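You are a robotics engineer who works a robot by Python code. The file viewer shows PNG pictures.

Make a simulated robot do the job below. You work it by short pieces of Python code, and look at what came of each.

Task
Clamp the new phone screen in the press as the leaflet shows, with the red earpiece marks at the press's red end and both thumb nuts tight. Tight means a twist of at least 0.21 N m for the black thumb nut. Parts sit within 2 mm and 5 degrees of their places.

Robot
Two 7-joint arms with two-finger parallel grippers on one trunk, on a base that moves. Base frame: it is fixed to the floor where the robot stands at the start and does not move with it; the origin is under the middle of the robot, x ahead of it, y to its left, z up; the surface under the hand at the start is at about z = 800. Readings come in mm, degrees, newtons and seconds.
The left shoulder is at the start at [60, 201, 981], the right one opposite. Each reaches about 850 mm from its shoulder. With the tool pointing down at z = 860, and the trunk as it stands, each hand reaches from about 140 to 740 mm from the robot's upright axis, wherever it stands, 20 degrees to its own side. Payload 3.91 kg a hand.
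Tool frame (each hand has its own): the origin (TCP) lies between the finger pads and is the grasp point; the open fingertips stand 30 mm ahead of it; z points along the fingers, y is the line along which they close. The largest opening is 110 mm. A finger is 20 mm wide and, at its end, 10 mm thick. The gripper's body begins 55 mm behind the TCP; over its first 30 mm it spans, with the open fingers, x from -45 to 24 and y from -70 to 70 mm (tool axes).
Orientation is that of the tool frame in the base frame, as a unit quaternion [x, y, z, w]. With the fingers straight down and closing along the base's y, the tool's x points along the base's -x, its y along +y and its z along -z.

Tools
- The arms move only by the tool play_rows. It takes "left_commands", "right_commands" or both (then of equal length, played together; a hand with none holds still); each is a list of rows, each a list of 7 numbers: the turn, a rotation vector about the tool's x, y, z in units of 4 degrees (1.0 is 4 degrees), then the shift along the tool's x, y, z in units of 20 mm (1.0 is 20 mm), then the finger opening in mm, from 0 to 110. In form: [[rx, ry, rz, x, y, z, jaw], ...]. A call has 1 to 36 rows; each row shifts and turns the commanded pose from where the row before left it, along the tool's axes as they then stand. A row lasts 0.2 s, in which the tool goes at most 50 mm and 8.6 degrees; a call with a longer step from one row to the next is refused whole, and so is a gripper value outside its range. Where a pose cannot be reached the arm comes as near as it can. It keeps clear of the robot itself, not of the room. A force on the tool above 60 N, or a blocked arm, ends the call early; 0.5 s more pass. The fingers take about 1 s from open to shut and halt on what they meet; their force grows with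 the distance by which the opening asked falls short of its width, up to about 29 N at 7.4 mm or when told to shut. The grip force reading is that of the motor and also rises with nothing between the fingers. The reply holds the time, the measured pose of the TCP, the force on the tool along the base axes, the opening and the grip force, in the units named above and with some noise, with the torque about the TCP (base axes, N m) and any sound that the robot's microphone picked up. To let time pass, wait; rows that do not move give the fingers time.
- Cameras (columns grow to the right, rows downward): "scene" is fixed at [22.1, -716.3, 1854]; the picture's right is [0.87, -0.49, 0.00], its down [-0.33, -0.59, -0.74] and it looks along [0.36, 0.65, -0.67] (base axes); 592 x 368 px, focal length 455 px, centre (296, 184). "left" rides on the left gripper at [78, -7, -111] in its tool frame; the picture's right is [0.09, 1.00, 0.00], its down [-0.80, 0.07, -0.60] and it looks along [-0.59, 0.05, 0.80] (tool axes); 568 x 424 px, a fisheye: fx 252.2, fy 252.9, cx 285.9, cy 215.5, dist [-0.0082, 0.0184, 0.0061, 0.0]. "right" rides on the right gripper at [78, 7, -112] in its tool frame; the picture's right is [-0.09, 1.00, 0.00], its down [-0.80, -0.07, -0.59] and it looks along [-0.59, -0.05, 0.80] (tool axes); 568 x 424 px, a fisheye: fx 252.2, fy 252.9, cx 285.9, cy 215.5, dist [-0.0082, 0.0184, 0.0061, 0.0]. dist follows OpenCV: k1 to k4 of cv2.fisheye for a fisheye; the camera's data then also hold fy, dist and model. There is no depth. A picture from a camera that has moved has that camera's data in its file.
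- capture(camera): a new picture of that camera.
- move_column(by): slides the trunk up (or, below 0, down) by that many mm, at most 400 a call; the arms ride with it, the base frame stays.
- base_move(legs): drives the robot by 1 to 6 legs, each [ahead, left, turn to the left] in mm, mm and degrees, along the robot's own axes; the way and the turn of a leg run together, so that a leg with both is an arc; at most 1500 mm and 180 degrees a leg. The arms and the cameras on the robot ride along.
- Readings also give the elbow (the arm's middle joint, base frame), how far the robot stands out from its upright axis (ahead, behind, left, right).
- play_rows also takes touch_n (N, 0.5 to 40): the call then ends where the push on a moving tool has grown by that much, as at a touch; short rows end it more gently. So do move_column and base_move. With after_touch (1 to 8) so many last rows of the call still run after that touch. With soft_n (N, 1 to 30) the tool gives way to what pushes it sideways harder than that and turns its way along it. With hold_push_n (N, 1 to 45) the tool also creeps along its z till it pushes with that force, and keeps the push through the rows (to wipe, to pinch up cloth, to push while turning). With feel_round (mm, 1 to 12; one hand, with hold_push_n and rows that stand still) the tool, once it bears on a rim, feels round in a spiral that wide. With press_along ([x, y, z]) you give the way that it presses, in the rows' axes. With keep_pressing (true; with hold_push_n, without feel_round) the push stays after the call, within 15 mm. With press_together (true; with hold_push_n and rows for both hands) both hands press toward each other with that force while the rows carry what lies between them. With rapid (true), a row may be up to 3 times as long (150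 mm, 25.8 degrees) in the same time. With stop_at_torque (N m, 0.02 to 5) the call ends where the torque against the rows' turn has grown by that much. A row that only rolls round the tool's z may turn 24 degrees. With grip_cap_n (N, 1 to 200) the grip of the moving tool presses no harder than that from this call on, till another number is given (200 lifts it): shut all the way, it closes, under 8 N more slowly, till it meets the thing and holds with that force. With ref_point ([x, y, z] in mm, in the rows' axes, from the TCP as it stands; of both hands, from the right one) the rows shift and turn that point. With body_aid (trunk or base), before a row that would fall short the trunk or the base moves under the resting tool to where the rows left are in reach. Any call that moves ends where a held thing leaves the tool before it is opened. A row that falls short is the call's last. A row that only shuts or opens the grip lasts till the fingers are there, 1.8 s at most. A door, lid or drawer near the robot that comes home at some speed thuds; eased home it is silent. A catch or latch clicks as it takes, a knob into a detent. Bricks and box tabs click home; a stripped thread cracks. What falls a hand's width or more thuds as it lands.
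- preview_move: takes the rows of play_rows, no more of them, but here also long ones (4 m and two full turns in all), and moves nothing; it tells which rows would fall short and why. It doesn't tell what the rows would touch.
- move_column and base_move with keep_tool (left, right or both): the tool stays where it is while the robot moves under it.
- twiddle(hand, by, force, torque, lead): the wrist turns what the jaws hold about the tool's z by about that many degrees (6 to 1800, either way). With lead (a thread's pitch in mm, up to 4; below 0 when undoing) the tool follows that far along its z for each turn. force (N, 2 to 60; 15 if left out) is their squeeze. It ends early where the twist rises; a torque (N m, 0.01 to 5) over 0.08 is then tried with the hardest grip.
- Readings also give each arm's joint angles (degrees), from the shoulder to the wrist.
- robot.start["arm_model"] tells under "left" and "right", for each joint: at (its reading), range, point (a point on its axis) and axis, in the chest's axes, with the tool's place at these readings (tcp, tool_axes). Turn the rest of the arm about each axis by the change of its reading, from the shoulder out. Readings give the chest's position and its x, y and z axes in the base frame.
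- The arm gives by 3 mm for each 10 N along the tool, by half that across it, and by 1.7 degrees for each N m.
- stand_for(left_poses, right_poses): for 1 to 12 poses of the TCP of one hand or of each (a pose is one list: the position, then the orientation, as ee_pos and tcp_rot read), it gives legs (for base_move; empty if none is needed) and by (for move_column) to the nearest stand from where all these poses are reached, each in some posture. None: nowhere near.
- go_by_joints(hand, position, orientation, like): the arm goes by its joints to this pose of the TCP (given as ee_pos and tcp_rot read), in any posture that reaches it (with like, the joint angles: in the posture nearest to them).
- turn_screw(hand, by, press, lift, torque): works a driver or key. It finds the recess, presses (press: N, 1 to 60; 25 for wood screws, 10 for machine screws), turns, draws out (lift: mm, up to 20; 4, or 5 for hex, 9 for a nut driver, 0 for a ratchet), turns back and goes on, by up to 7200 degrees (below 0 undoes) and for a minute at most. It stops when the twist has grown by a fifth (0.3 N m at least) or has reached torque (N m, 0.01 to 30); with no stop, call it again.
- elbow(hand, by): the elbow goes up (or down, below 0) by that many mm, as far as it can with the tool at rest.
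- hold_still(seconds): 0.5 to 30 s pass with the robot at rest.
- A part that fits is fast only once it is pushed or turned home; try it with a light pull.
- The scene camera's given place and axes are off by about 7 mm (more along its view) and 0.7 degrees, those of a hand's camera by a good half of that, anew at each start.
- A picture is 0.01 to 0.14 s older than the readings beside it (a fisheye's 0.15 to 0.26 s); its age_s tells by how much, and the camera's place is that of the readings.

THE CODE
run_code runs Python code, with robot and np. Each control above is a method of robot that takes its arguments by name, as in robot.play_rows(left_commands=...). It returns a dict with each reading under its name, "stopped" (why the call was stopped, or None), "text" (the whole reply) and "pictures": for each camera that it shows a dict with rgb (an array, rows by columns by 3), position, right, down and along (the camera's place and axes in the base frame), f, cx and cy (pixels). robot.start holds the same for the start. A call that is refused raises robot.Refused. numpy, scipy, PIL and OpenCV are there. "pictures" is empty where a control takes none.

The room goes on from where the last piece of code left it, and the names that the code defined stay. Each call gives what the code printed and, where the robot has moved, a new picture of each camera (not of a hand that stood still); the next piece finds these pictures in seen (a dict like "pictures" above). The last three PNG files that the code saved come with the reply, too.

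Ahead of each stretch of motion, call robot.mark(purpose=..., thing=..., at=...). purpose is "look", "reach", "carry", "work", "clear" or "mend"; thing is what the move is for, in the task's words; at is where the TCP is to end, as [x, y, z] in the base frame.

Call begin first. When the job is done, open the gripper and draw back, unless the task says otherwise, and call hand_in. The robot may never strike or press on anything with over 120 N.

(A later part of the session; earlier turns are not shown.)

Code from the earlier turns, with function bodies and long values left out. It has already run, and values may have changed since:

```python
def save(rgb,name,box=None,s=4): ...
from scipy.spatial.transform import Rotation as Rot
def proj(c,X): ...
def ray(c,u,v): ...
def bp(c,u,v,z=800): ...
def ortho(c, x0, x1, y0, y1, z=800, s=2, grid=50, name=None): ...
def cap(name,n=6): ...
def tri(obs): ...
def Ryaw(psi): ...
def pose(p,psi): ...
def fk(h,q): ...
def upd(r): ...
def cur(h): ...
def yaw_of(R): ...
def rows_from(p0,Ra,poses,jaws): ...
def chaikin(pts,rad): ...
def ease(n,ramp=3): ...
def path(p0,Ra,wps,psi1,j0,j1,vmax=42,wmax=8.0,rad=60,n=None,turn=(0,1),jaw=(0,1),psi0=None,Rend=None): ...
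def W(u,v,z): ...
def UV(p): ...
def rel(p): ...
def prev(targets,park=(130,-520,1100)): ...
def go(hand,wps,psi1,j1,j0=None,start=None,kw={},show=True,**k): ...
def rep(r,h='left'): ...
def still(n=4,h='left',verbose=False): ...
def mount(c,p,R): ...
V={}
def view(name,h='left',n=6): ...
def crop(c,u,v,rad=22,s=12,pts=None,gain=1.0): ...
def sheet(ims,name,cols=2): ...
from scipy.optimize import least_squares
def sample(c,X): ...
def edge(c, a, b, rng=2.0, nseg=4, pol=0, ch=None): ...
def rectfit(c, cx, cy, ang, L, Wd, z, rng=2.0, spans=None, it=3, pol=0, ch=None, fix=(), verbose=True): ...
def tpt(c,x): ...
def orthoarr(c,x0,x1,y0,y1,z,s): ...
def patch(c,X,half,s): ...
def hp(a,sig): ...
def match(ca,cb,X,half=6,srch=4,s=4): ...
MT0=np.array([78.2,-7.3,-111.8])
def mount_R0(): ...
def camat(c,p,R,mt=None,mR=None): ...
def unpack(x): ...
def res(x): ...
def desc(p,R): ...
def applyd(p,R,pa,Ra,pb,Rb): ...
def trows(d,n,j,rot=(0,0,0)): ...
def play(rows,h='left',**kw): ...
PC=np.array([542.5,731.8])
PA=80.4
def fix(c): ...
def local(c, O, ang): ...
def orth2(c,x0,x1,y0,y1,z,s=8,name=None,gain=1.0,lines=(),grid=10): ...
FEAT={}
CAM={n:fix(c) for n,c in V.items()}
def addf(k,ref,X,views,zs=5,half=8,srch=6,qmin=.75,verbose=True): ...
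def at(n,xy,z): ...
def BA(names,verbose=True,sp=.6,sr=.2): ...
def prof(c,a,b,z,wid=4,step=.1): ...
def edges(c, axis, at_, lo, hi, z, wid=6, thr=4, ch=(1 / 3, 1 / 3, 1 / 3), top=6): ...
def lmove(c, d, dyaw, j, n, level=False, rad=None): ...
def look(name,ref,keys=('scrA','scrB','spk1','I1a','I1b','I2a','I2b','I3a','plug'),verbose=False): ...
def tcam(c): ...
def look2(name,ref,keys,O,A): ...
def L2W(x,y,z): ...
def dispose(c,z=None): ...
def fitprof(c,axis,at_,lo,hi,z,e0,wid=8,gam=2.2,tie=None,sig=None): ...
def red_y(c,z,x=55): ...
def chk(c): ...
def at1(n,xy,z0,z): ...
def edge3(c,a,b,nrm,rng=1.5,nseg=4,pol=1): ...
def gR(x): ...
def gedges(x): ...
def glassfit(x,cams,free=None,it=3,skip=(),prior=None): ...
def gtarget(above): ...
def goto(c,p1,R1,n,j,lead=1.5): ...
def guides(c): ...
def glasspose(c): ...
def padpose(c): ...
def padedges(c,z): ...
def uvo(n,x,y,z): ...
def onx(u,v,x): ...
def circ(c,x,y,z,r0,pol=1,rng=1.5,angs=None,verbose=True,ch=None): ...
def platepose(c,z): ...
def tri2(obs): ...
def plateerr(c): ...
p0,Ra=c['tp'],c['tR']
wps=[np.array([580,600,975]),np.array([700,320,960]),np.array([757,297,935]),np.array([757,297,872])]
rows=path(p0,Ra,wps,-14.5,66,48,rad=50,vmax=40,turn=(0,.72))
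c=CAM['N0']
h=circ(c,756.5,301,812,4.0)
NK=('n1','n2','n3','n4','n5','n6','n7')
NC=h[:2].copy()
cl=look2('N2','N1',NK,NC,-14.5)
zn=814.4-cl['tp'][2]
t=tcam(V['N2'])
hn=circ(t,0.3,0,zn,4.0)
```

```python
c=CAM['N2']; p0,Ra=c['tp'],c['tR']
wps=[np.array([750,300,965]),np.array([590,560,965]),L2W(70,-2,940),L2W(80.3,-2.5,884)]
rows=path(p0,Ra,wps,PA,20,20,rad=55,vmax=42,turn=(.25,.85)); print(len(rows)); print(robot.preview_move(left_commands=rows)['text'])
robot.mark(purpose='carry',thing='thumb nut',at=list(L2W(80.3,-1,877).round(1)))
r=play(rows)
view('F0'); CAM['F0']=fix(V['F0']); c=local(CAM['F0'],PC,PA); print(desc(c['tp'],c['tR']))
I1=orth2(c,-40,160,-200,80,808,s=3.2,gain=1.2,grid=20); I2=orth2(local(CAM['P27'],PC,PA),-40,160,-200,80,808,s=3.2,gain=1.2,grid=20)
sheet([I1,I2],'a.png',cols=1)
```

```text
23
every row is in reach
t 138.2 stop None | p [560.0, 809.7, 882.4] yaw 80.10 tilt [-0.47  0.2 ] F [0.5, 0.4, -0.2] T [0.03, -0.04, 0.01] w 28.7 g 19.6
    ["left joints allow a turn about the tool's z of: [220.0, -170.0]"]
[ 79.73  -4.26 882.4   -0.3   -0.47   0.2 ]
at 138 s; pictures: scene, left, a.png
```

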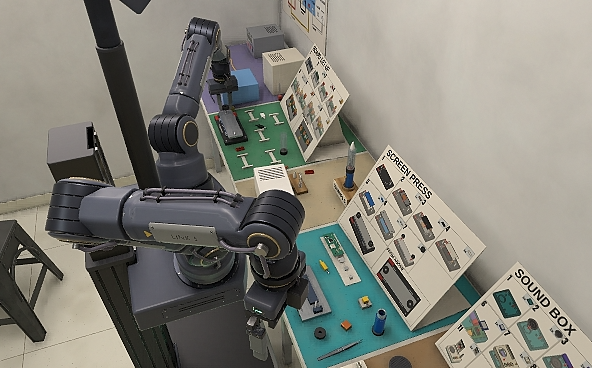

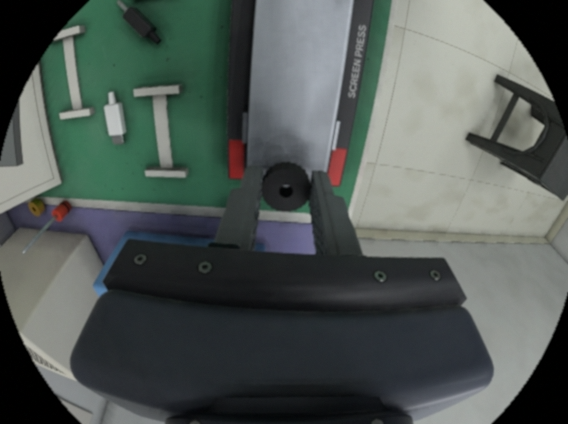

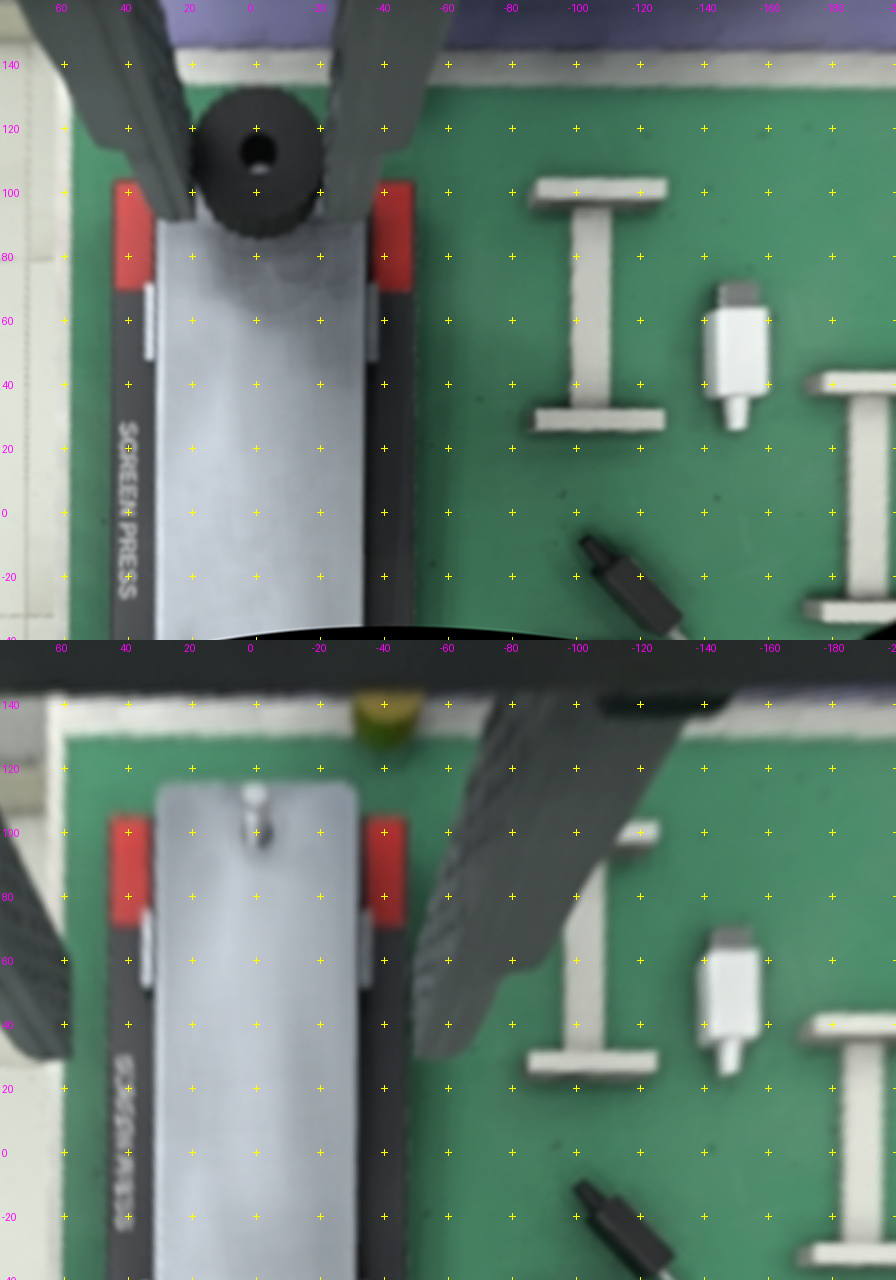

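```python
NEWF={'redL1':(68,44.5,816,5),'redL2':(99,44.5,816,5),'redR1':(68,-45.5,816,5),'redR2':(99,-45.5,816,5),'txt1':(22,38.5,816,5),'txt2':(-4,38.5,816,5),'txt3':(-22,38.5,816,5),
      'legL':(43,32,823.5,4),'legR':(43,-33,823.5,4),'I2c':(100,-125,808,6),'sk1':(2.5,-100,800,4),'sk2':(2,-147,800,4),'sk3':(-5,51,800,4),'blk':(-9,-101,806,6)}
for k,(x_,y_,z_,hf) in NEWF.items():
    addf(k,'P21',L2W(x_,y_,z_),['P4','P14','P22','P27','F0'],zs=(.3 if z_==800 else .5 if z_==816 else 2),half=hf,srch=4,qmin=.8)
for k in ('I2a','I2b','plug','I3a'): addf(k,'P21',FEAT[k]['X'],['F0'],half=6,srch=5,qmin=.8)
def BA2(names,fixed=('P4',),sp=.7,sr=.2):
    fk_=[k for k,f in FEAT.items() if sum(n in names for n in f['obs'])>1]; nv=len(names)
    base={n:(V[n]['tp']+(V[n]['position']-V[n]['tR'].apply(MT0)))/2 for n in names}
    X0=np.array([FEAT[k]['X'] for k in fk_]); z0=np.array([FEAT[k]['z0'] for k in fk_]); zs=np.array([FEAT[k]['zs'] for k in fk_])
    anch=[i for i,k in enumerate(fk_) if k in ('scrA','scrB','spk1','I1a','I1b','I2a','I2b','I3a')]
    idx={n:[i for i,k in enumerate(fk_) if n in FEAT[k]['obs']] for n in names}
    uvs={n:np.array([FEAT[fk_[i]]['obs'][n] for i in idx[n]]) for n in names}
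    def unp(x): return {n:camat(V[n],base[n]+x[6*i:6*i+3],Rot.from_rotvec(np.radians(x[6*i+3:6*i+6]))*V[n]['tR']) for i,n in enumerate(names)},x[6*nv:].reshape(-1,3)
    def res(x):
        cs,Xs=unp(x); o=[((proj(cs[n],Xs[idx[n]])-uvs[n])/.25).ravel() for n in names]
        o+=[(Xs[:,2]-z0)/zs,(x[:6*nv].reshape(-1,6)/np.array([sp]*3+[sr]*3)).ravel(),((Xs[anch]-X0[anch])/.15).ravel()]
        return np.concatenate(o)
    s=least_squares(res,np.r_[np.zeros(6*nv),X0.ravel()],loss='soft_l1',max_nfev=40); cs,Xs=unp(s.x)
    for k,X in zip(fk_,Xs): FEAT[k]['X']=X
    CAM.update(cs); print('cost',round(s.cost,1),len(s.fun))
BA2(['P4','P14','P21','P22','P27','F0'])
c=local(CAM['F0'],PC,PA); print(desc(c['tp'],c['tR']))
LC={n:local(CAM[n],PC,PA) for n in ('P1','P4','P14','P21','P22','P27','L1','L0')}
print('far',tri2([(LC['P21'],277.1,241.2),(LC['P22'],279.3,176.3),(LC['L1'],437.0,76.5)]))
for n in ('P21','P27'): circ(LC[n],80.3,-1,845,3.2,pol=-1,angs=np.arange(-90,91,15))
print('plate',rectfit(LC['P27'],0.3,-.6,-.3,188.5,55.8,832.4,rng=1.8,pol=-1,spans=[(0,-85,-66),(1,-85,-66),(0,-40,40),(1,-40,40),(3,-20,20),(2,8,22),(2,-22,-8)]))
print('plate sides now',[(xx,edges(c,1,xx,-32,-25,832.4,8,top=1),edges(c,1,xx,24,31,832.4,8,top=1)) for xx in (-10,20)])
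t=tcam(V['F0']); circ(t,0,0,zn,4.0)
```

```text
redL1 ['P4 [-0.2 -0.5] q0.97', 'P14 [-0.1 -0.1] q0.96', 'P22 [-0.9 -0.1] q0.93', 'P27 [-0.  -0.2] q0.95', 'F0 [1.8 0.6] q0.96']
redL2 ['P4 [-0.   0.1] q0.97', 'P14 [0.2 0.5] q0.98', 'P22 [-0.6  1. ] q0.95', 'P27 [-0.3  0. ] q0.96', 'F0 [ 1.6 -0. ] q0.85']
redR1 ['P4 [-0.3  0.1] q0.97', 'P14 [-0.2  0.3] q0.95', 'P22 [0.2 0.5] q0.89', 'P27 [-0.6  0.4] q0.94', 'F0 [1.7 0.9] q0.87']
redR2 ['P4 [-0.2  0.1] q0.96', 'P14 [0.1 0. ] q0.97', 'P22 [0.1 0.5] q0.95', 'P27 [-0.4 -0.1] q0.97', 'F0 [2.  0.5] q0.93']
txt1 ['P4 [-0.1 -0.1] q0.97', 'P14 [-0.1 -0.1] q0.97', 'P22 [-0.3  0. ] q0.90', 'P27 [-0.2  0. ] q0.93', 'F0 [ 1.5 -0. ] q0.93']
txt2 ['P4 [-0.  -0.1] q0.99', 'P14 [-0.   0.2] q0.98', 'P22 [0.1 0.3] q0.94', 'P27 [-0.1 -0.2] q0.98', 'F0 [1.5 0.3] q0.91']
txt3 ['P4 [-0.  -0.1] q0.98', 'P14 [-0.   0.3] q0.96', 'P22 [-0.   0.4] q0.84', 'P27 [0.  0.1] q0.96', 'F0 [1.6 0.2] q0.92']
legL ['P4 [ 0.2 -0.2] q0.93', 'P14 [0.  0.3] q0.93', 'P22 [-0.3  0.3] q0.94', 'P27 [-0.5  0.1] q0.91', 'F0 [1.5 1.1] q0.81']
legR ['P4 [-0.5  0. ] q0.93', 'P14 [0.1 0. ] q0.92', 'P22 [0.1 0.2] q0.95', 'P27 [0.2 0.4] q0.90', 'F0 [2.4 0.9] q0.84']
I2c ['P4 [0.2 0.1] q0.93', 'P14 [ 0.3 -0.1] q0.94', 'P22 [-0.1  0.2] q0.96', 'P27 [-0.2  0.2] q0.94', 'F0 [2.5 0.7] q0.89']
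sk1 ['P4 [0.  0.2] q0.97', 'P14 [-0.1  0.2] q0.96', 'P22 [-0.  0.] q0.91', 'P27 [-0.1  0.2] q0.97', 'F0 [2.3 0.4] q0.94']
sk2 ['P4 [-0.1 -0.1] q0.97', 'P14 [-0.  -0.2] q0.97', 'P22 [-0.2 -0.1] q0.92', 'P27 [-0.2 -0.1] q0.96', 'F0 [ 2.4 -0.1] q0.95']
sk3 ['P4 [-0.1 -0.3] q0.96', 'P14 [-0.7 -0.8] q0.96', 'P22 [ 0.5 -2. ] q0.95', 'P27 [-0.  -1.1] q0.97', 'F0 [ 0.8 -0.5] q0.93']
blk ['P4 [-0.2  0.2] q0.98', 'P14 [-0.1  0.1] q0.97', 'P22 [ 0.3 -0.1] q0.86', 'P27 [-0.1  0.1] q0.99', 'F0 [1.8 1.4] q0.89']
I2a ['F0 [2.6 0.7] q0.94']
I2b ['F0 [2.3 0.3] q0.95']
plug ['F0 [ 2.3 -0.6] q0.98']
I3a ['F0 [ 2.7 -0.2] q0.93']
cost 64.1 349
[ 79.04  -2.6  881.77  -0.32  -0.51   0.07]
far (array([ 78.33,  -1.04, 848.1 ]), array([ 0.1,  0. ,  0. , -0. , -0. ,  0.2]))
circ [80.41 -0.92  3.24] rms 0.07
circ [80.69 -0.86  2.94] rms 0.07
rect [  0.41  -0.81  -0.31 188.31  56.17] rms 0.09
plate [  0.406  -0.811  -0.31  188.314  56.169]
plate sides now [(-10, [(-28.85, 67)], [(27.15, -72)]), (20, [(-29.05, 58)], [(27.1, -76)])]
circ [-0.1  -0.11  3.8 ] rms 0.34
at 138 s; pictures: none, as the robot has not moved
```

```python
POST_F=np.array([80.3,-1.05])
FK=tuple(NEWF)+('I2a','I2b','plug','I3a')
NUT={'xy':np.array([0.1,-0.08]),'zb':32.5}
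def nuterr(c,post):
    b=c['tp']+c['tR'].apply([-NUT['xy'][0],NUT['xy'][1],NUT['zb']]); print('nut bottom',b.round(2),'err',(post-b[:2]).round(2)); return post-b[:2],b
e,b=nuterr(c,POST_F)
r=play(goto(c,c['tp']+[e[0],e[1]+.1,-2.5],Ryaw(yaw_of(c['tR']))*Rot.from_rotvec(np.radians([-.3,0,0])),3,20),touch_n=3)
c=look('F1','F0',FK); e,b=nuterr(c,POST_F)
```

```text
nut bottom [ 79.1   -2.39 849.27] err [1.2  1.34]
t 139.3 stop None | p [559.2, 809.8, 878.4] yaw 80.18 tilt [0.04 0.48] F [-0.9, 0.4, 1.2] T [0.04, 0.01, 0.0] w 28.7 g 20.1
    ["left joints allow a turn about the tool's z of: [220.0, -170.0]"]
F1 18 pts cost 13.6 corr [-0.69  0.58  0.45  0.23 -0.   -0.14]
local pose [ 80.09  -1.86 879.77  -0.36   0.01   0.26]
nut bottom [ 80.04  -1.94 847.27] err [0.26 0.89]
at 139 s; pictures: scene
```

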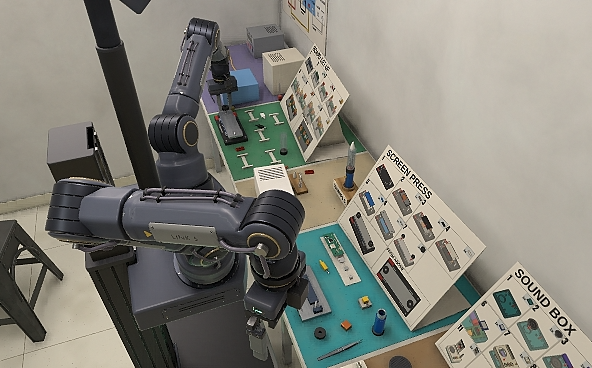

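```python
r=play(trows((-.25,.85,0.5),2,20)+trows((0,0,9),9,20),touch_n=3)
c=look('F2','F1',FK); e,b=nuterr(c,POST_F)
t=tcam(V['F2']); circ(t,0,0,zn,4.0)
sheet([crop(t,*proj(t,np.array([0,0,zn-4.])),rad=52,s=9,gain=1.8)],'b.png',cols=1)
```

```text
t 142.1 stop stopped in row 11 (left hand): the force on the tool changed by as much as was asked; the commanded pose now lies on the row's line, as far along as the tool got | p [558.6, 809.8, 870.8] yaw 80.18 tilt [-0.03  0.57] F [-1.6, -0.8, 0.5] T [-0.02, -0.01, -0.03] w 28.7 g 19.8
    ["left joints allow a turn about the tool's z of: [220.0, -170.0]", "stopped in row 11 (left hand): the force on the tool changed by as much as was asked; the commanded pose now lies on the row's line, as far along as the tool got"]
F2 16 pts cost 25.3 corr [-0.91  0.48 -0.55  0.23 -0.15 -0.17]
local pose [ 79.8   -0.88 870.76  -0.38   0.07   0.32]
nut bottom [ 79.72  -1.   838.26] err [ 0.58 -0.05]
circ [1.13 0.23 2.77] rms 0.74
at 142 s; pictures: scene, left, b.png
```

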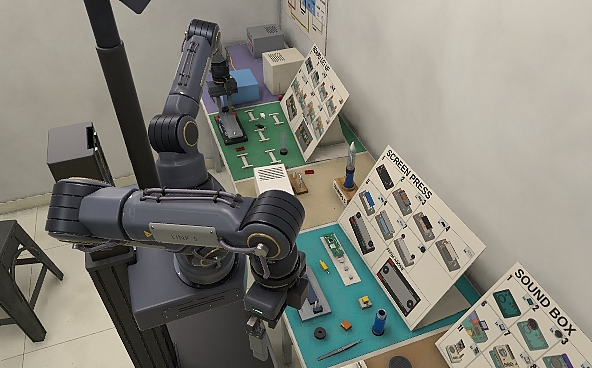

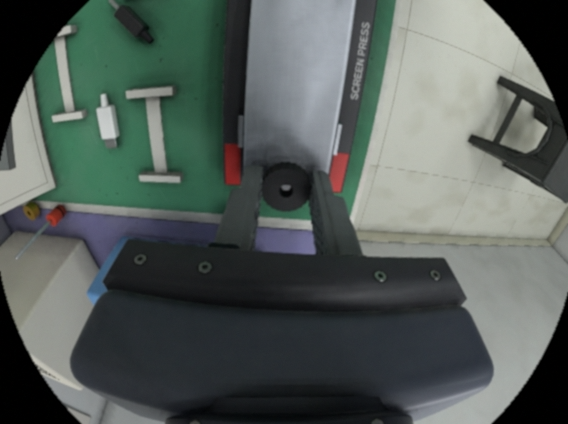

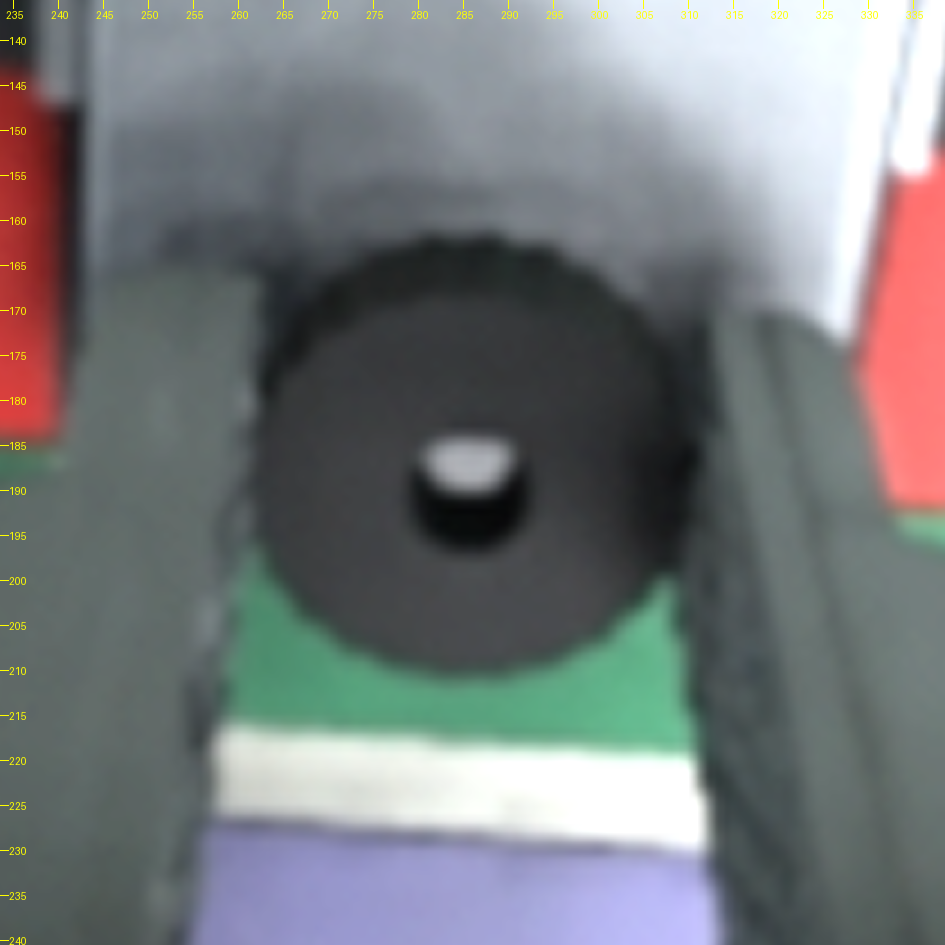

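```python
t=tcam(V['F2']); w=ray(t,285.3,161.5); print('front bottom of rim',t['position']+w*(-14.8-t['position'][0])/w[0]); w=ray(t,285.3,168.7); print('front top',t['position']+w*(-14.8-t['position'][0])/w[0])
robot.mark(purpose='work',thing='thumb nut at the red end',at=list(L2W(80.3,-1,865).round(1)))
r=upd(robot.twiddle(hand='left',by=720,force=12,torque=0.08,lead=1.25)); rep(r); print(r['left_joint angles'])
view('F3'); CAM['F3']=fix(V['F3']); t=tcam(V['F3'])
sheet([crop(t,*proj(t,np.array([0,0,zn-4.])),rad=52,s=9,gain=1.8)],'b.png',cols=1)
```

```text
front bottom of rim [-14.8    -1.545 -28.197]
front top [-14.8    -1.559 -18.284]
t 181.7 stop None | p [558.2, 811.2, 869.2] yaw -100.14 tilt [ 0.4  -0.12] F [-0.8, 0.5, -0.4] T [-0.01, 0.02, -0.01] w 45.9 g 0.1
    ['fingers rolled: 720.0', 'strokes: 5']
[69.8, 45.2, 12.5, 65.2, -22.7, 54.4, -142.1]
at 182 s; pictures: scene, left, b.png
```

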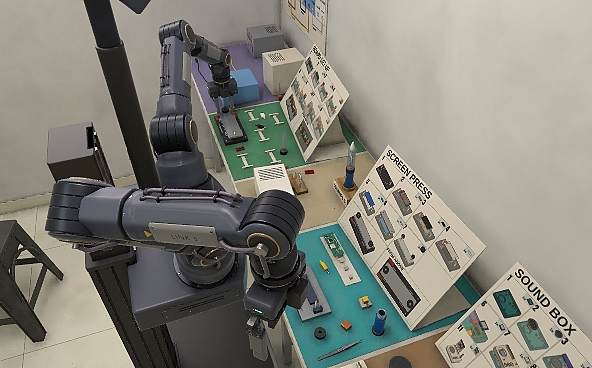

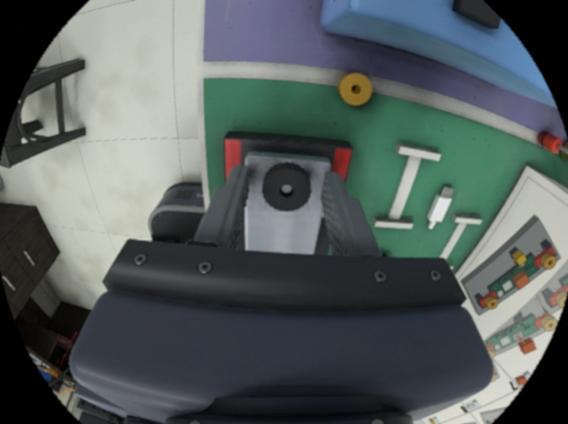

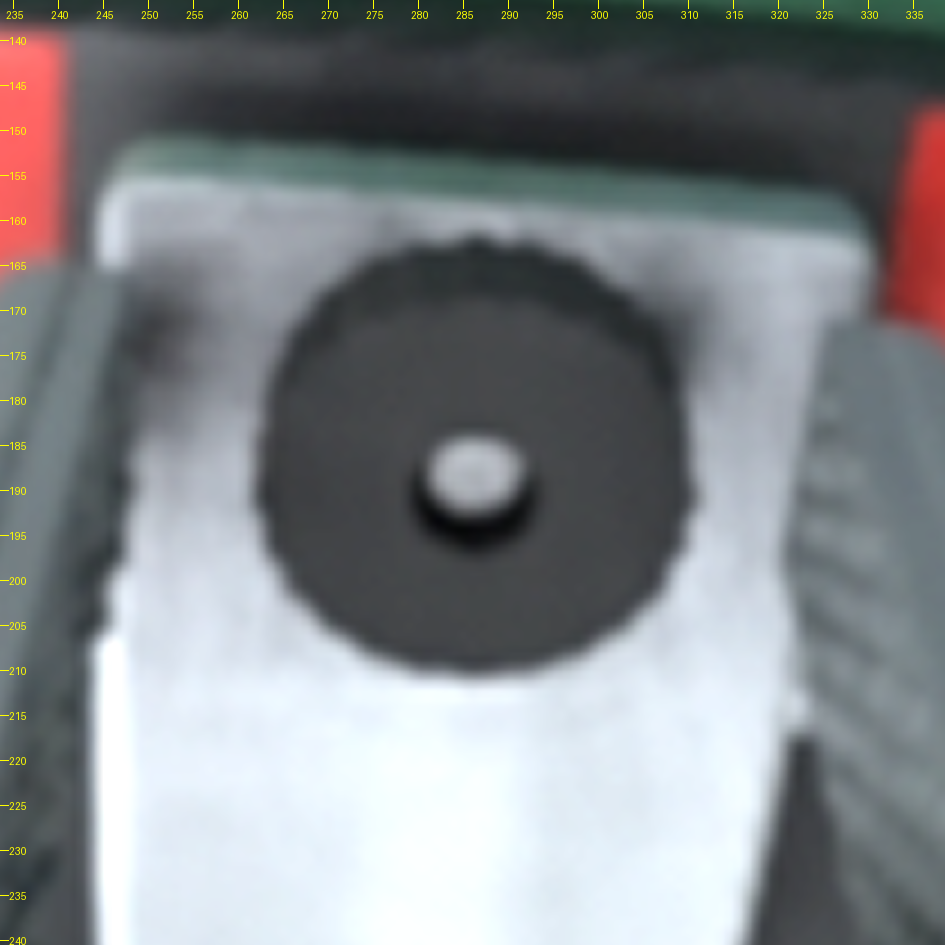

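```python
for k in ('redL2','redR2','I2c','sk1','sk2','I2a','I2b','plug','I3a','blk'): addf(k,'F0',FEAT[k]['X'],['F3'],half=6,srch=5,qmin=.75)
for k in FK: 
    pass
BA2(['P4','P14','P21','P22','P27','F0','F1','F2','F3'])
LC={n:local(CAM[n],PC,PA) for n in ('P21','P22','P27','F2','F3','L1')}
c=LC['F3']; print(desc(c['tp'],c['tR']), desc(LC['F2']['tp'],LC['F2']['tR']))
def nutfit(c,post,z,angs):
    return circ(c,post[0],post[1],z,14.6,angs=angs,verbose=False)
for z in (848,849,850,851,852): print('F3 nut top',z,nutfit(c,POST_F,z,np.arange(105,256,15)).round(2),circ(c,*POST_F,z,4,angs=np.arange(120,241,15),verbose=False).round(2))
for z in (851,852,853,854): print('F2 nut top',z,nutfit(LC['F2'],POST_F,z,np.arange(-45,46,10)).round(2),circ(LC['F2'],*POST_F,z,4,angs=np.arange(-60,61,15),verbose=False).round(2))
for z in (844,845,846,847,848):
    print('post',z,[circ(LC[n],*bp(LC[n],*proj(LC[n],np.r_[POST_F,zz]),z)[:2],z,3.1,pol=-1,angs=a,rng=1.2,verbose=False).round(2) for n,a,zz in (('P21',np.arange(-90,91,15),845),('P27',np.arange(-90,91,15),845),('F3',np.arange(90,271,15),846))])
orth2(c,-20,150,-170,70,816,s=5,gain=1.2,grid=10,name='a.png')
```

```text
redL2 ['F3 [1.2 2. ] q0.51']
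redR2 ['F3 [1.5 0.7] q0.61']
I2c ['F3 [1.1 0.9] q0.95']
sk1 ['F3 None q0.00']
sk2 ['F3 [1.4 1.1] q0.83']
I2a ['F3 [1.6 2.3] q0.93']
I2b ['F3 [1.7 1.1] q0.95']
plug ['F3 [1.3 3.7] q0.99']
I3a ['F3 None q0.00']
blk ['F3 None q0.00']
cost 101.1 445
[ 80.15  -0.38 870.26 179.38   0.45  -0.11] [ 79.85  -0.96 870.71  -0.35   0.02   0.4 ]
F3 nut top 848 [78.09 -0.75 14.8 ] [78.08 -0.8   4.05]
F3 nut top 849 [78.71 -0.7  14.71] [78.68 -0.76  4.03]
F3 nut top 850 [79.31 -0.65 14.59] [79.28 -0.71  3.99]
F3 nut top 851 [79.93 -0.61 14.5 ] [79.92 -0.67  4.01]
F3 nut top 852 [80.49 -0.56 14.36] [80.48 -0.62  3.95]
F2 nut top 851 [80.06 -1.   14.79] [80.66 -0.83  3.7 ]
F2 nut top 852 [79.45 -1.04 14.7 ] [80.1  -0.9   3.65]
F2 nut top 853 [78.84 -1.11 14.6 ] [79.52 -0.94  3.61]
F2 nut top 854 [78.34 -1.14 14.42] [78.91 -1.    3.59]
post 844 [array([81.23, -0.88,  3.24]), array([81.45, -0.86,  2.96]), array([77.67, -0.71,  3.11])]
post 845 [array([80.33, -0.93,  3.22]), array([80.61, -0.89,  2.93]), array([78.26, -0.66,  3.08])]
post 846 [array([79.43, -0.97,  3.22]), array([79.75, -0.91,  2.93]), array([78.83, -0.63,  3.05])]
post 847 [array([78.55, -1.01,  3.18]), array([78.91, -0.95,  2.91]), array([79.42, -0.58,  3.03])]
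post 848 [array([77.64, -1.05,  3.18]), array([78.04, -0.99,  2.9 ]), array([80.  , -0.54,  3.01])]
at 182 s; pictures: a.png
```

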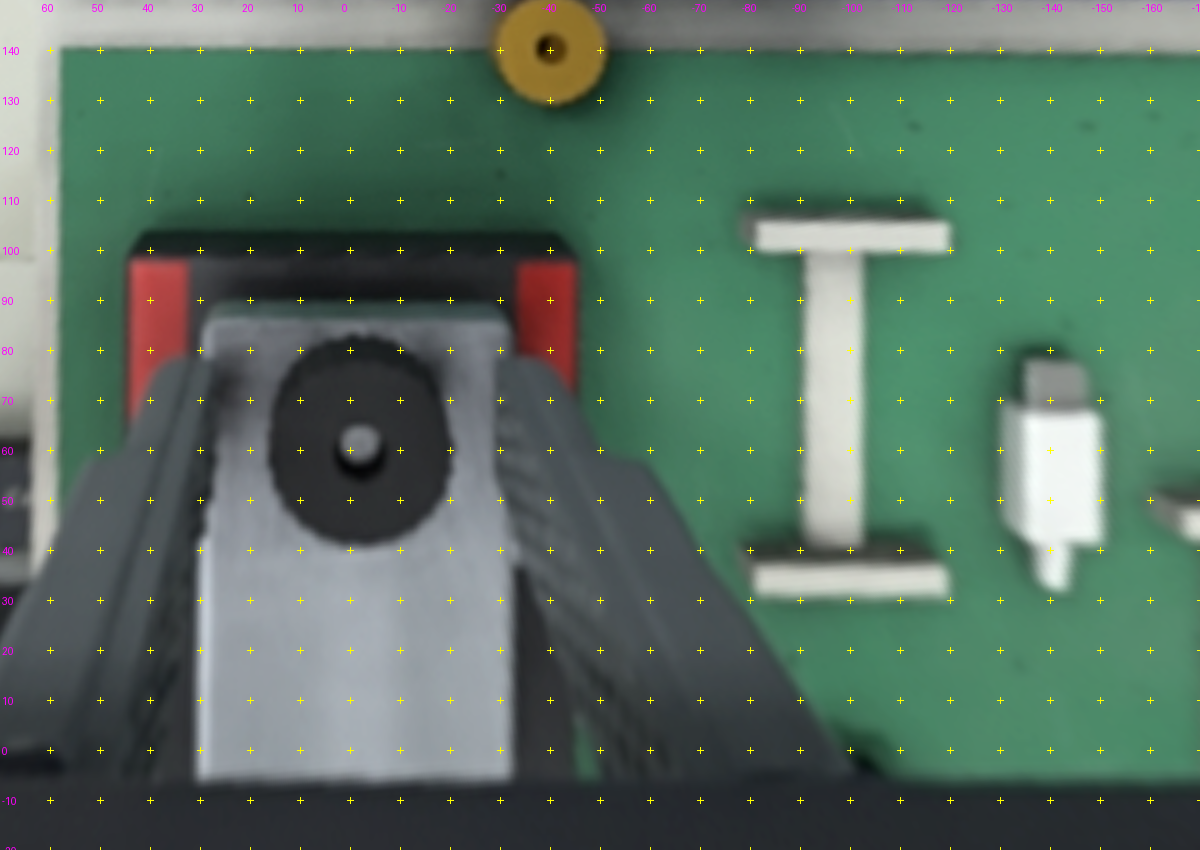

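```python
def gapfit(name):
    t=tcam(V[name])
    for z in (-34,-35,-36,-37,-38):
        ws=[(edges(t,1,xx,-31,-24,z,6,top=1),edges(t,1,xx,24,31,z,6,top=1)) for xx in (30,42)]
        print(z,'widths',[round(b[0][0]-a[0][0],2) for a,b in ws],'mid',[round((b[0][0]+a[0][0])/2,2) for a,b in ws],'end',edges(t,0,-19,-22,-8,z,6,top=3),edges(t,0,20,-22,-8,z,6,top=3))
    for z in (-17,-18,-19,-20): print('nut',z,circ(t,0,0,z,14.6,angs=np.arange(-75,76,10),verbose=False).round(2),circ(t,0,0,z,4,angs=np.arange(-60,61,15),verbose=False).round(2))
    for z in (-21,-22,-23,-24): print('post',z,circ(t,0,0,z,3.1,pol=-1,angs=np.arange(-90,91,15),rng=1.5,verbose=False).round(2))
gapfit('F3')
t=tcam(V['N2']); print('N2',circ(t,0,0,-18,14.6,angs=np.arange(-45,46,10),verbose=False).round(2))
t=tcam(V['F2']); print('F2',circ(t,0,0,-18,14.6,angs=np.arange(-45,46,10),verbose=False).round(2),circ(t,0,0,-18,4,angs=np.arange(-60,61,15),verbose=False).round(2))
for z in (-24,-25,-26): print('post F2',z,circ(t,0,0,z,3.1,pol=-1,angs=np.arange(-60,61,15),rng=1.5,verbose=False).round(2))
for z in (-37,-38,-39): print('F2 plate',z,[round(edges(t,1,xx,24,31,z,6,top=1)[0][0]-edges(t,1,xx,-31,-24,z,6,top=1)[0][0],2) for xx in (-50,-70,-85)])
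```

```text
-34 widths [55.2, 55.3] mid [0.65, 0.7] end [(-17.85, 19), (-14.95, 24), (-10.3, -8)] [(-17.8, 19), (-14.65, 26)]
-35 widths [55.6, 55.65] mid [0.7, 0.78] end [(-17.45, 19), (-14.5, 24), (-9.85, -8)] [(-21.5, -4), (-17.4, 19), (-14.25, 25)]
-36 widths [56.1, 56.05] mid [0.8, 0.83] end [(-17.0, 19), (-14.1, 23), (-9.4, -7)] [(-21.25, -4), (-17.0, 19), (-13.8, 25)]
-37 widths [56.6, 56.4] mid [0.95, 0.85] end [(-16.6, 19), (-13.65, 23), (-8.95, -7)] [(-20.9, -4), (-16.6, 19), (-13.35, 24)]
-38 widths [57.1, 56.8] mid [1.1, 0.9] end [(-16.2, 19), (-13.25, 23), (-8.55, -7)] [(-20.5, -4), (-16.2, 19), (-12.95, 24)]
nut -17 [-1.18  0.29 14.26] [-1.11  0.33  3.9 ]
nut -18 [-0.57  0.35 14.35] [-0.57  0.37  3.98]
nut -19 [ 0.03  0.41 14.46] [0.04 0.43 3.99]
nut -20 [ 0.62  0.47 14.57] [0.66 0.5  4.01]
post -21 [-0.64  0.26  2.99]
post -22 [-0.03  0.32  2.99]
post -23 [0.54 0.39 3.02]
post -24 [1.11 0.44 3.05]
N2 [-0.31 -0.03 14.52]
F2 [-0.53 -0.15 14.51] [0.01 0.05 3.6 ]
post F2 -24 [-0.43 -0.05  3.01]
post F2 -25 [0.17 0.02 3.01]
post F2 -26 [0.76 0.08 3.02]
F2 plate -37 [55.55, 55.3, 55.3]
F2 plate -38 [55.9, 55.7, 55.7]
F2 plate -39 [56.25, 56.1, 56.0]
at 182 s; pictures: none, as the robot has not moved
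```

```python
p0,Ra=cur('left')
wps=[np.r_[p0[:2],965],np.array([470,200,975]),np.array([385,-190,960]),np.array([378,-218,885])]
rows=path(p0,Ra,wps,-100,46,50,rad=55,vmax=46); print(len(rows)); print(robot.preview_move(left_commands=rows)['text'])
robot.mark(purpose='reach',thing='second thumb nut',at=[378,-218,833])
r=play(rows); print(r['left_joint angles'],r['left_elbow'])
view('A0'); CAM['A0']=fix(V['A0'])
ortho(CAM['A0'],320,470,-290,-110,z=814.5,s=6,grid=10,name='a.png',)
```

```text
28
every row is in reach
t 188.5 stop None | p [380.2, -217.9, 882.2] yaw -99.49 tilt [-0.06  0.25] F [-0.8, -0.6, 0.3] T [-0.03, 0.01, 0.0] w 48.7 g 0.1
    ["left joints allow a turn about the tool's z of: [170.0, -200.0]"]
[-54.6, 91.8, 29.0, 45.5, -42.7, 69.7, -7.0] [395.0, 78.5, 1196.5]
at 188 s; pictures: scene, left, a.png
```

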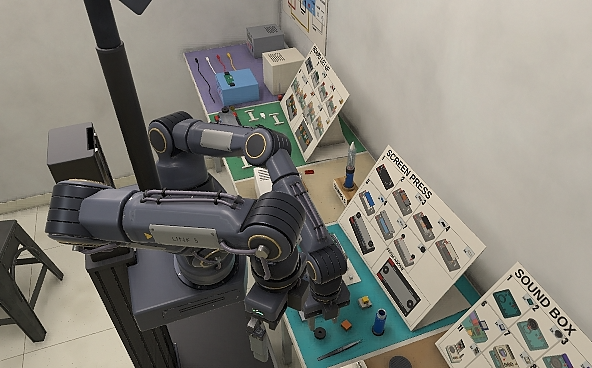

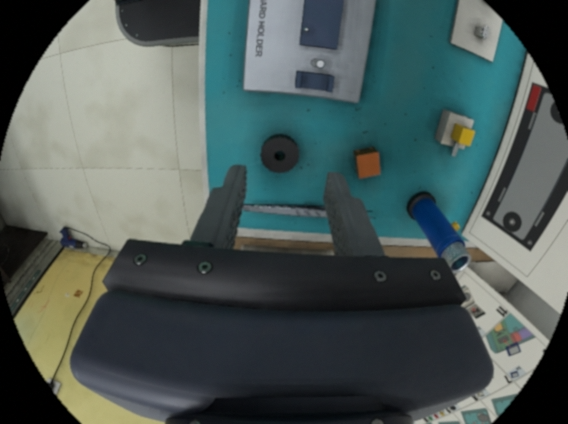

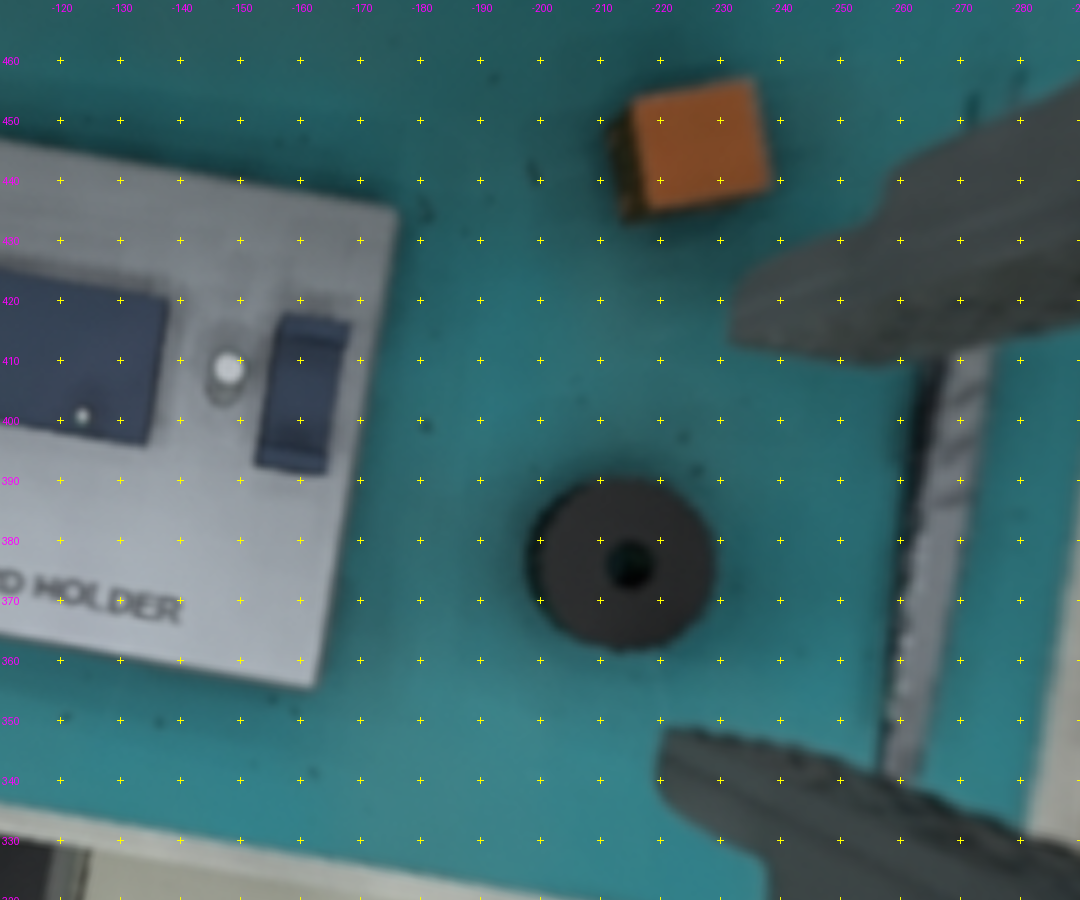

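```python
c=CAM['A0']; h=circ(c,376,-215,814.5,4.0); o=circ(c,376,-215,814.5,14.5,angs=np.arange(-190,-9,15))
for k,X in {'a1':(399.3,-181),'a2':(435,-180.8),'a3':(442,-198.7),'a4':(349.7,-136.5),'a5':(341.3,-162),'a6':(457,-192.3),'a7':(350.5,-121)}.items():
    uv=proj(c,np.array([X[0],X[1],814.5])); FEAT[k]=dict(X=bp(c,*uv,800),z0=800,zs=.3,obs={'A0':uv})
AK=('a1','a2','a3','a4','a5','a6','a7')
AC=(h[:2]+o[:2])/2; cl=local(c,AC,-99.5); print(desc(cl['tp'],cl['tR']))
rows=lmove(cl,(-cl['tp'][0]+.3,-cl['tp'][1],837-cl['tp'][2]),0,42,5,level=True)+trows((0,0,11),8,42)
r=play(rows,touch_n=2.5)
cl=look2('A1','A0',AK,AC,-99.5)
t=tcam(V['A1'])
for z in (-15,-16,-17,-18): print('nut',z,circ(t,0,0,z,14.6,angs=np.arange(-75,76,10),verbose=False).round(2),circ(t,0,0,z,4,angs=np.arange(-60,61,15),verbose=False).round(2))
for z in (812,814,816):
    for n in ('A0','A1'):
        cc=local(CAM[n],AC,-99.5); a=bp(cc,*proj(cc,np.array([0,0,814.5])),z); print(z,n,end=' '); h_=circ(cc,a[0],a[1],z,4.0,angs=np.arange(-90,91,15),verbose=False); o_=circ(cc,a[0],a[1],z,14.6,angs=np.arange(-75,76,15),verbose=False); print(h_.round(2),o_.round(2))
sheet([crop(t,*proj(t,np.array([0,0,-20.])),rad=42,s=11,gain=2.2)],'b.png',cols=1)
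```

```text
circ [ 375.88 -214.98    3.93] rms 0.07
circ [ 375.77 -214.92   14.56] rms 0.11
[  2.19   4.8  882.2    0.01  -0.06   0.25]
t 192.2 stop stopped in row 12 (left hand): the force on the tool changed by as much as was asked; the commanded pose now lies on the row's line, as far along as the tool got | p [375.7, -215.5, 828.9] yaw -99.49 tilt [-0.06  0.25] F [0.3, 0.7, 0.2] T [-0.01, -0.01, -0.02] w 42.0 g 0.0
    ["left joints allow a turn about the tool's z of: [170.0, -200.0]", "stopped in row 12 (left hand): the force on the tool changed by as much as was asked; the commanded pose now lies on the row's line, as far along as the tool got"]
A1 4 pts cost 1.2 corr [ 0.38  1.08  0.24  0.05  0.01 -0.01]
local pose [-960.91    6.91  830.07 -179.9    -0.04    0.3 ]
  in part frame [ -0.37  -0.46 830.07  -0.    -0.04   0.3 ]
nut -15 [-0.03  0.29 14.57] [0.49 0.26 3.79]
nut -16 [ 0.57  0.36 14.71] [1.05 0.32 3.85]
nut -17 [ 1.21  0.42 14.8 ] [1.68 0.38 3.87]
nut -18 [ 1.79  0.49 14.94] [2.25 0.43 3.95]
812 A0 [1.14 0.13 3.95] [ 1.03  0.   14.75]
812 A1 [ 1.62 -0.02  4.1 ] [ 1.32  0.05 14.95]
814 A0 [0.3  0.1  3.91] [ 0.2  -0.03 14.59]
814 A1 [ 0.42 -0.14  4.02] [ 0.11 -0.09 14.71]
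816 A0 [-0.51  0.07  3.85] [-0.61 -0.04 14.41]
816 A1 [-0.8  -0.26  3.96] [-1.1  -0.2  14.48]
at 192 s; pictures: scene, left, b.png
```

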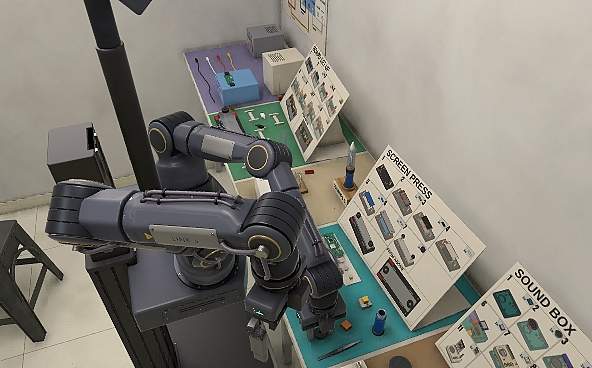

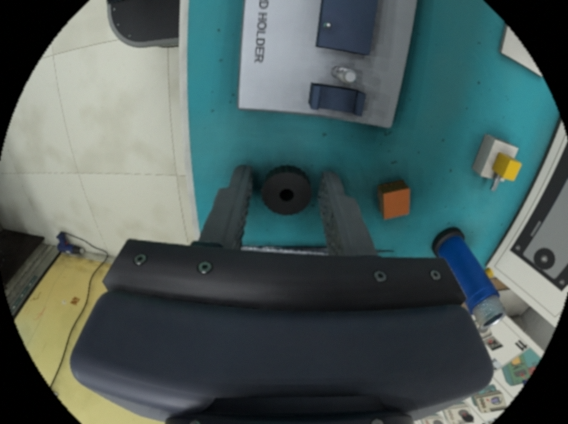

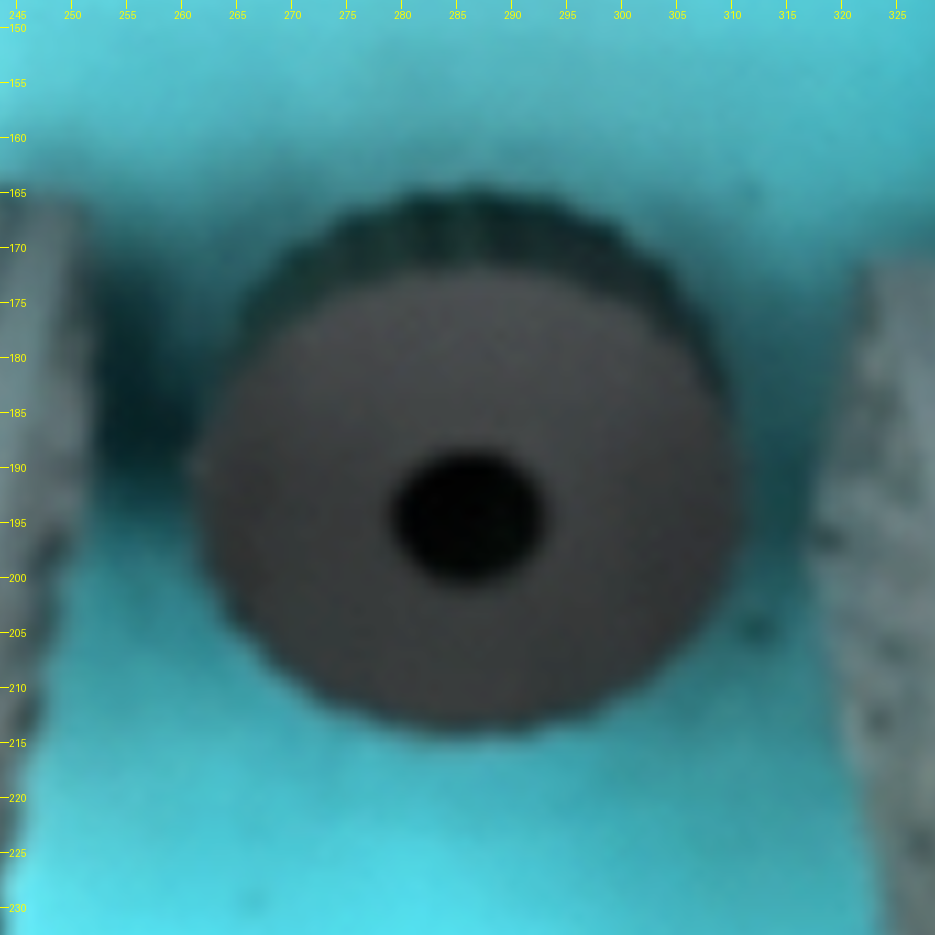

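```python
r=play(trows((-.6,.35,-2.6),1,42)+trows((0,0,0),1,20),grip_cap_n=22)
cl=look2('A2','A1',AK,AC,-99.5); zn=814.1-cl['tp'][2]; print(zn)
t=tcam(V['A2']); hn=circ(t,0.3,0,zn,4.0); on=circ(t,hn[0],hn[1],zn,14.6,angs=np.arange(-45,46,10))
c=CAM['A2']; p0,Ra=c['tp'],c['tR']
wps=[np.array([378,-212,965]),np.array([470,250,972]),L2W(-100,0,955),L2W(-79.7,-1.0,886)]
rows=path(p0,Ra,wps,PA,20,20,rad=55,vmax=44,turn=(.08,.9)); print(len(rows)); print(robot.preview_move(left_commands=rows)['text'])
```

```text
t 193.7 stop None | p [375.0, -216.5, 834.2] yaw -99.82 tilt [-0.18 -0.15] F [-0.1, 0.2, -0.7] T [0.02, -0.02, 0.02] w 29.2 g 19.7
    ["left joints allow a turn about the tool's z of: [170.0, -200.0]"]
A2 4 pts cost 2.7 corr [ 0.32  1.79 -0.59  0.03  0.04 -0.1 ]
local pose [-961.89    6.48  832.97  179.68   -0.13   -0.13]
  in part frame [  0.6   -0.03 832.97  -0.42  -0.13  -0.13]
-18.87254481936543
circ [0.36 0.04 4.03] rms 0.21
circ [ 0.32 -0.04 14.39] rms 0.06
31
every row is in reach
at 194 s; pictures: scene, left
```

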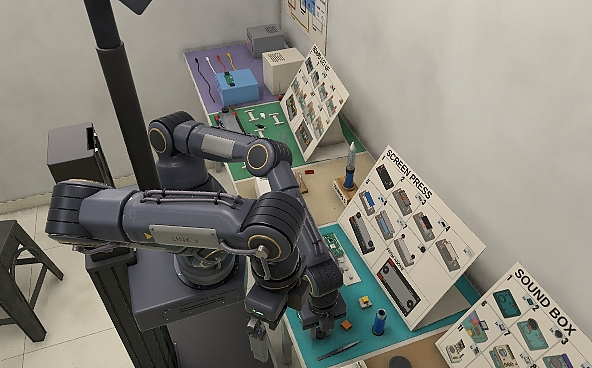

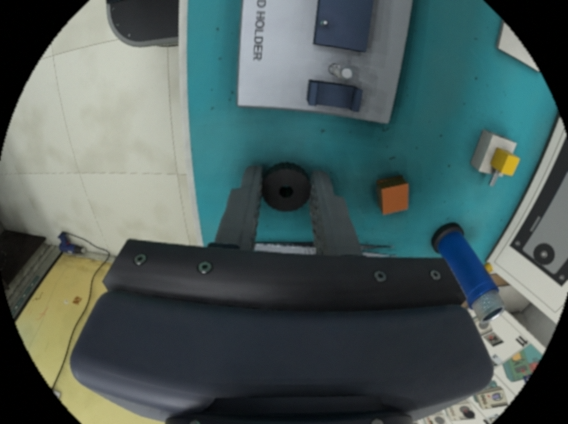

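```python
robot.mark(purpose='carry',thing='second thumb nut',at=list(L2W(-79.7,-.15,872).round(1)))
r=play(rows); print(r['left_joint angles'])
view('E0'); CAM['E0']=fix(V['E0'])
NEWE={'bc1':(-99.5,44.7,816,5),'bc2':(-99.5,-45.7,816,5),'legNL':(-43.2,32,823.5,4),'legNR':(-43.2,-32.5,823.5,4),'txt4':(-22,38.5,816,5)}
for k,(x_,y_,z_,hf) in NEWE.items():
    addf(k,'P27',L2W(x_,y_,z_),['P22','P26','P21','E0'],zs=(.5 if z_==816 else 2),half=hf,srch=4,qmin=.8)
for k in ('scrA','scrB','spk1','I1a','I1b','I3a','sk1','blk'): addf(k,'P27',FEAT[k]['X'],['E0'],half=6,srch=5,qmin=.8)
BA2(['P4','P14','P21','P22','P26','P27','E0'])
c=local(CAM['E0'],PC,PA); print(desc(c['tp'],c['tR']))
orth2(c,-200,0,-170,70,816,s=4.5,gain=1.2,grid=10,name='a.png')
```

```text
t 201.0 stop None | p [530.2, 652.7, 885.2] yaw 80.34 tilt [ 0.32 -0.03] F [-0.5, -0.6, -0.3] T [0.0, 0.01, -0.02] w 29.2 g 19.2
    ["left joints allow a turn about the tool's z of: [250.0, -190.0]"]
[35.6, 29.9, -23.1, 103.1, -0.2, 32.4, 35.5]
bc1 ['P22 [-0.1 -0.5] q0.87', 'P26 [0.3 0.2] q0.91', 'P21 [ 0.  -0.1] q0.95', 'E0 [ 2.5 -2.1] q0.52']
bc2 ['P22 [-0.3 -0.7] q0.90', 'P26 [-0.3  0.4] q0.74', 'P21 [-0.4 -0.3] q0.93', 'E0 [-0.7 -3.8] q0.72']
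legNL ['P22 [0.1 0.5] q0.80', 'P26 [-0.2 -0.3] q0.84', 'P21 [0.2 0.1] q0.88', 'E0 None q0.00']
legNR ['P22 [0.3 0.6] q0.77', 'P26 [ 0.  -0.4] q0.99', 'P21 [-0.1  0.3] q0.86', 'E0 [1.6 0.2] q0.50']
txt4 ['P22 [-0.1  0. ] q0.84', 'P26 [-0.1 -0.2] q0.95', 'P21 [-0.2 -0.2] q0.96', 'E0 None q0.00']
scrA ['E0 [ 2.3 -0.1] q0.94']
scrB ['E0 [ 2.4 -0.2] q0.97']
spk1 ['E0 [2.9 0.2] q0.95']
I1a ['E0 [2.8 0.1] q0.93']
I1b ['E0 [ 2.4 -0.1] q0.91']
I3a ['E0 [3.7 0.8] q0.95']
sk1 ['E0 [2.9 1. ] q0.50']
blk ['E0 [3.1 1.3] q0.94']
cost 64.9 390
[-80.29   0.84 885.23  -0.06   0.04   0.  ]
at 201 s; pictures: scene, left, a.png
```

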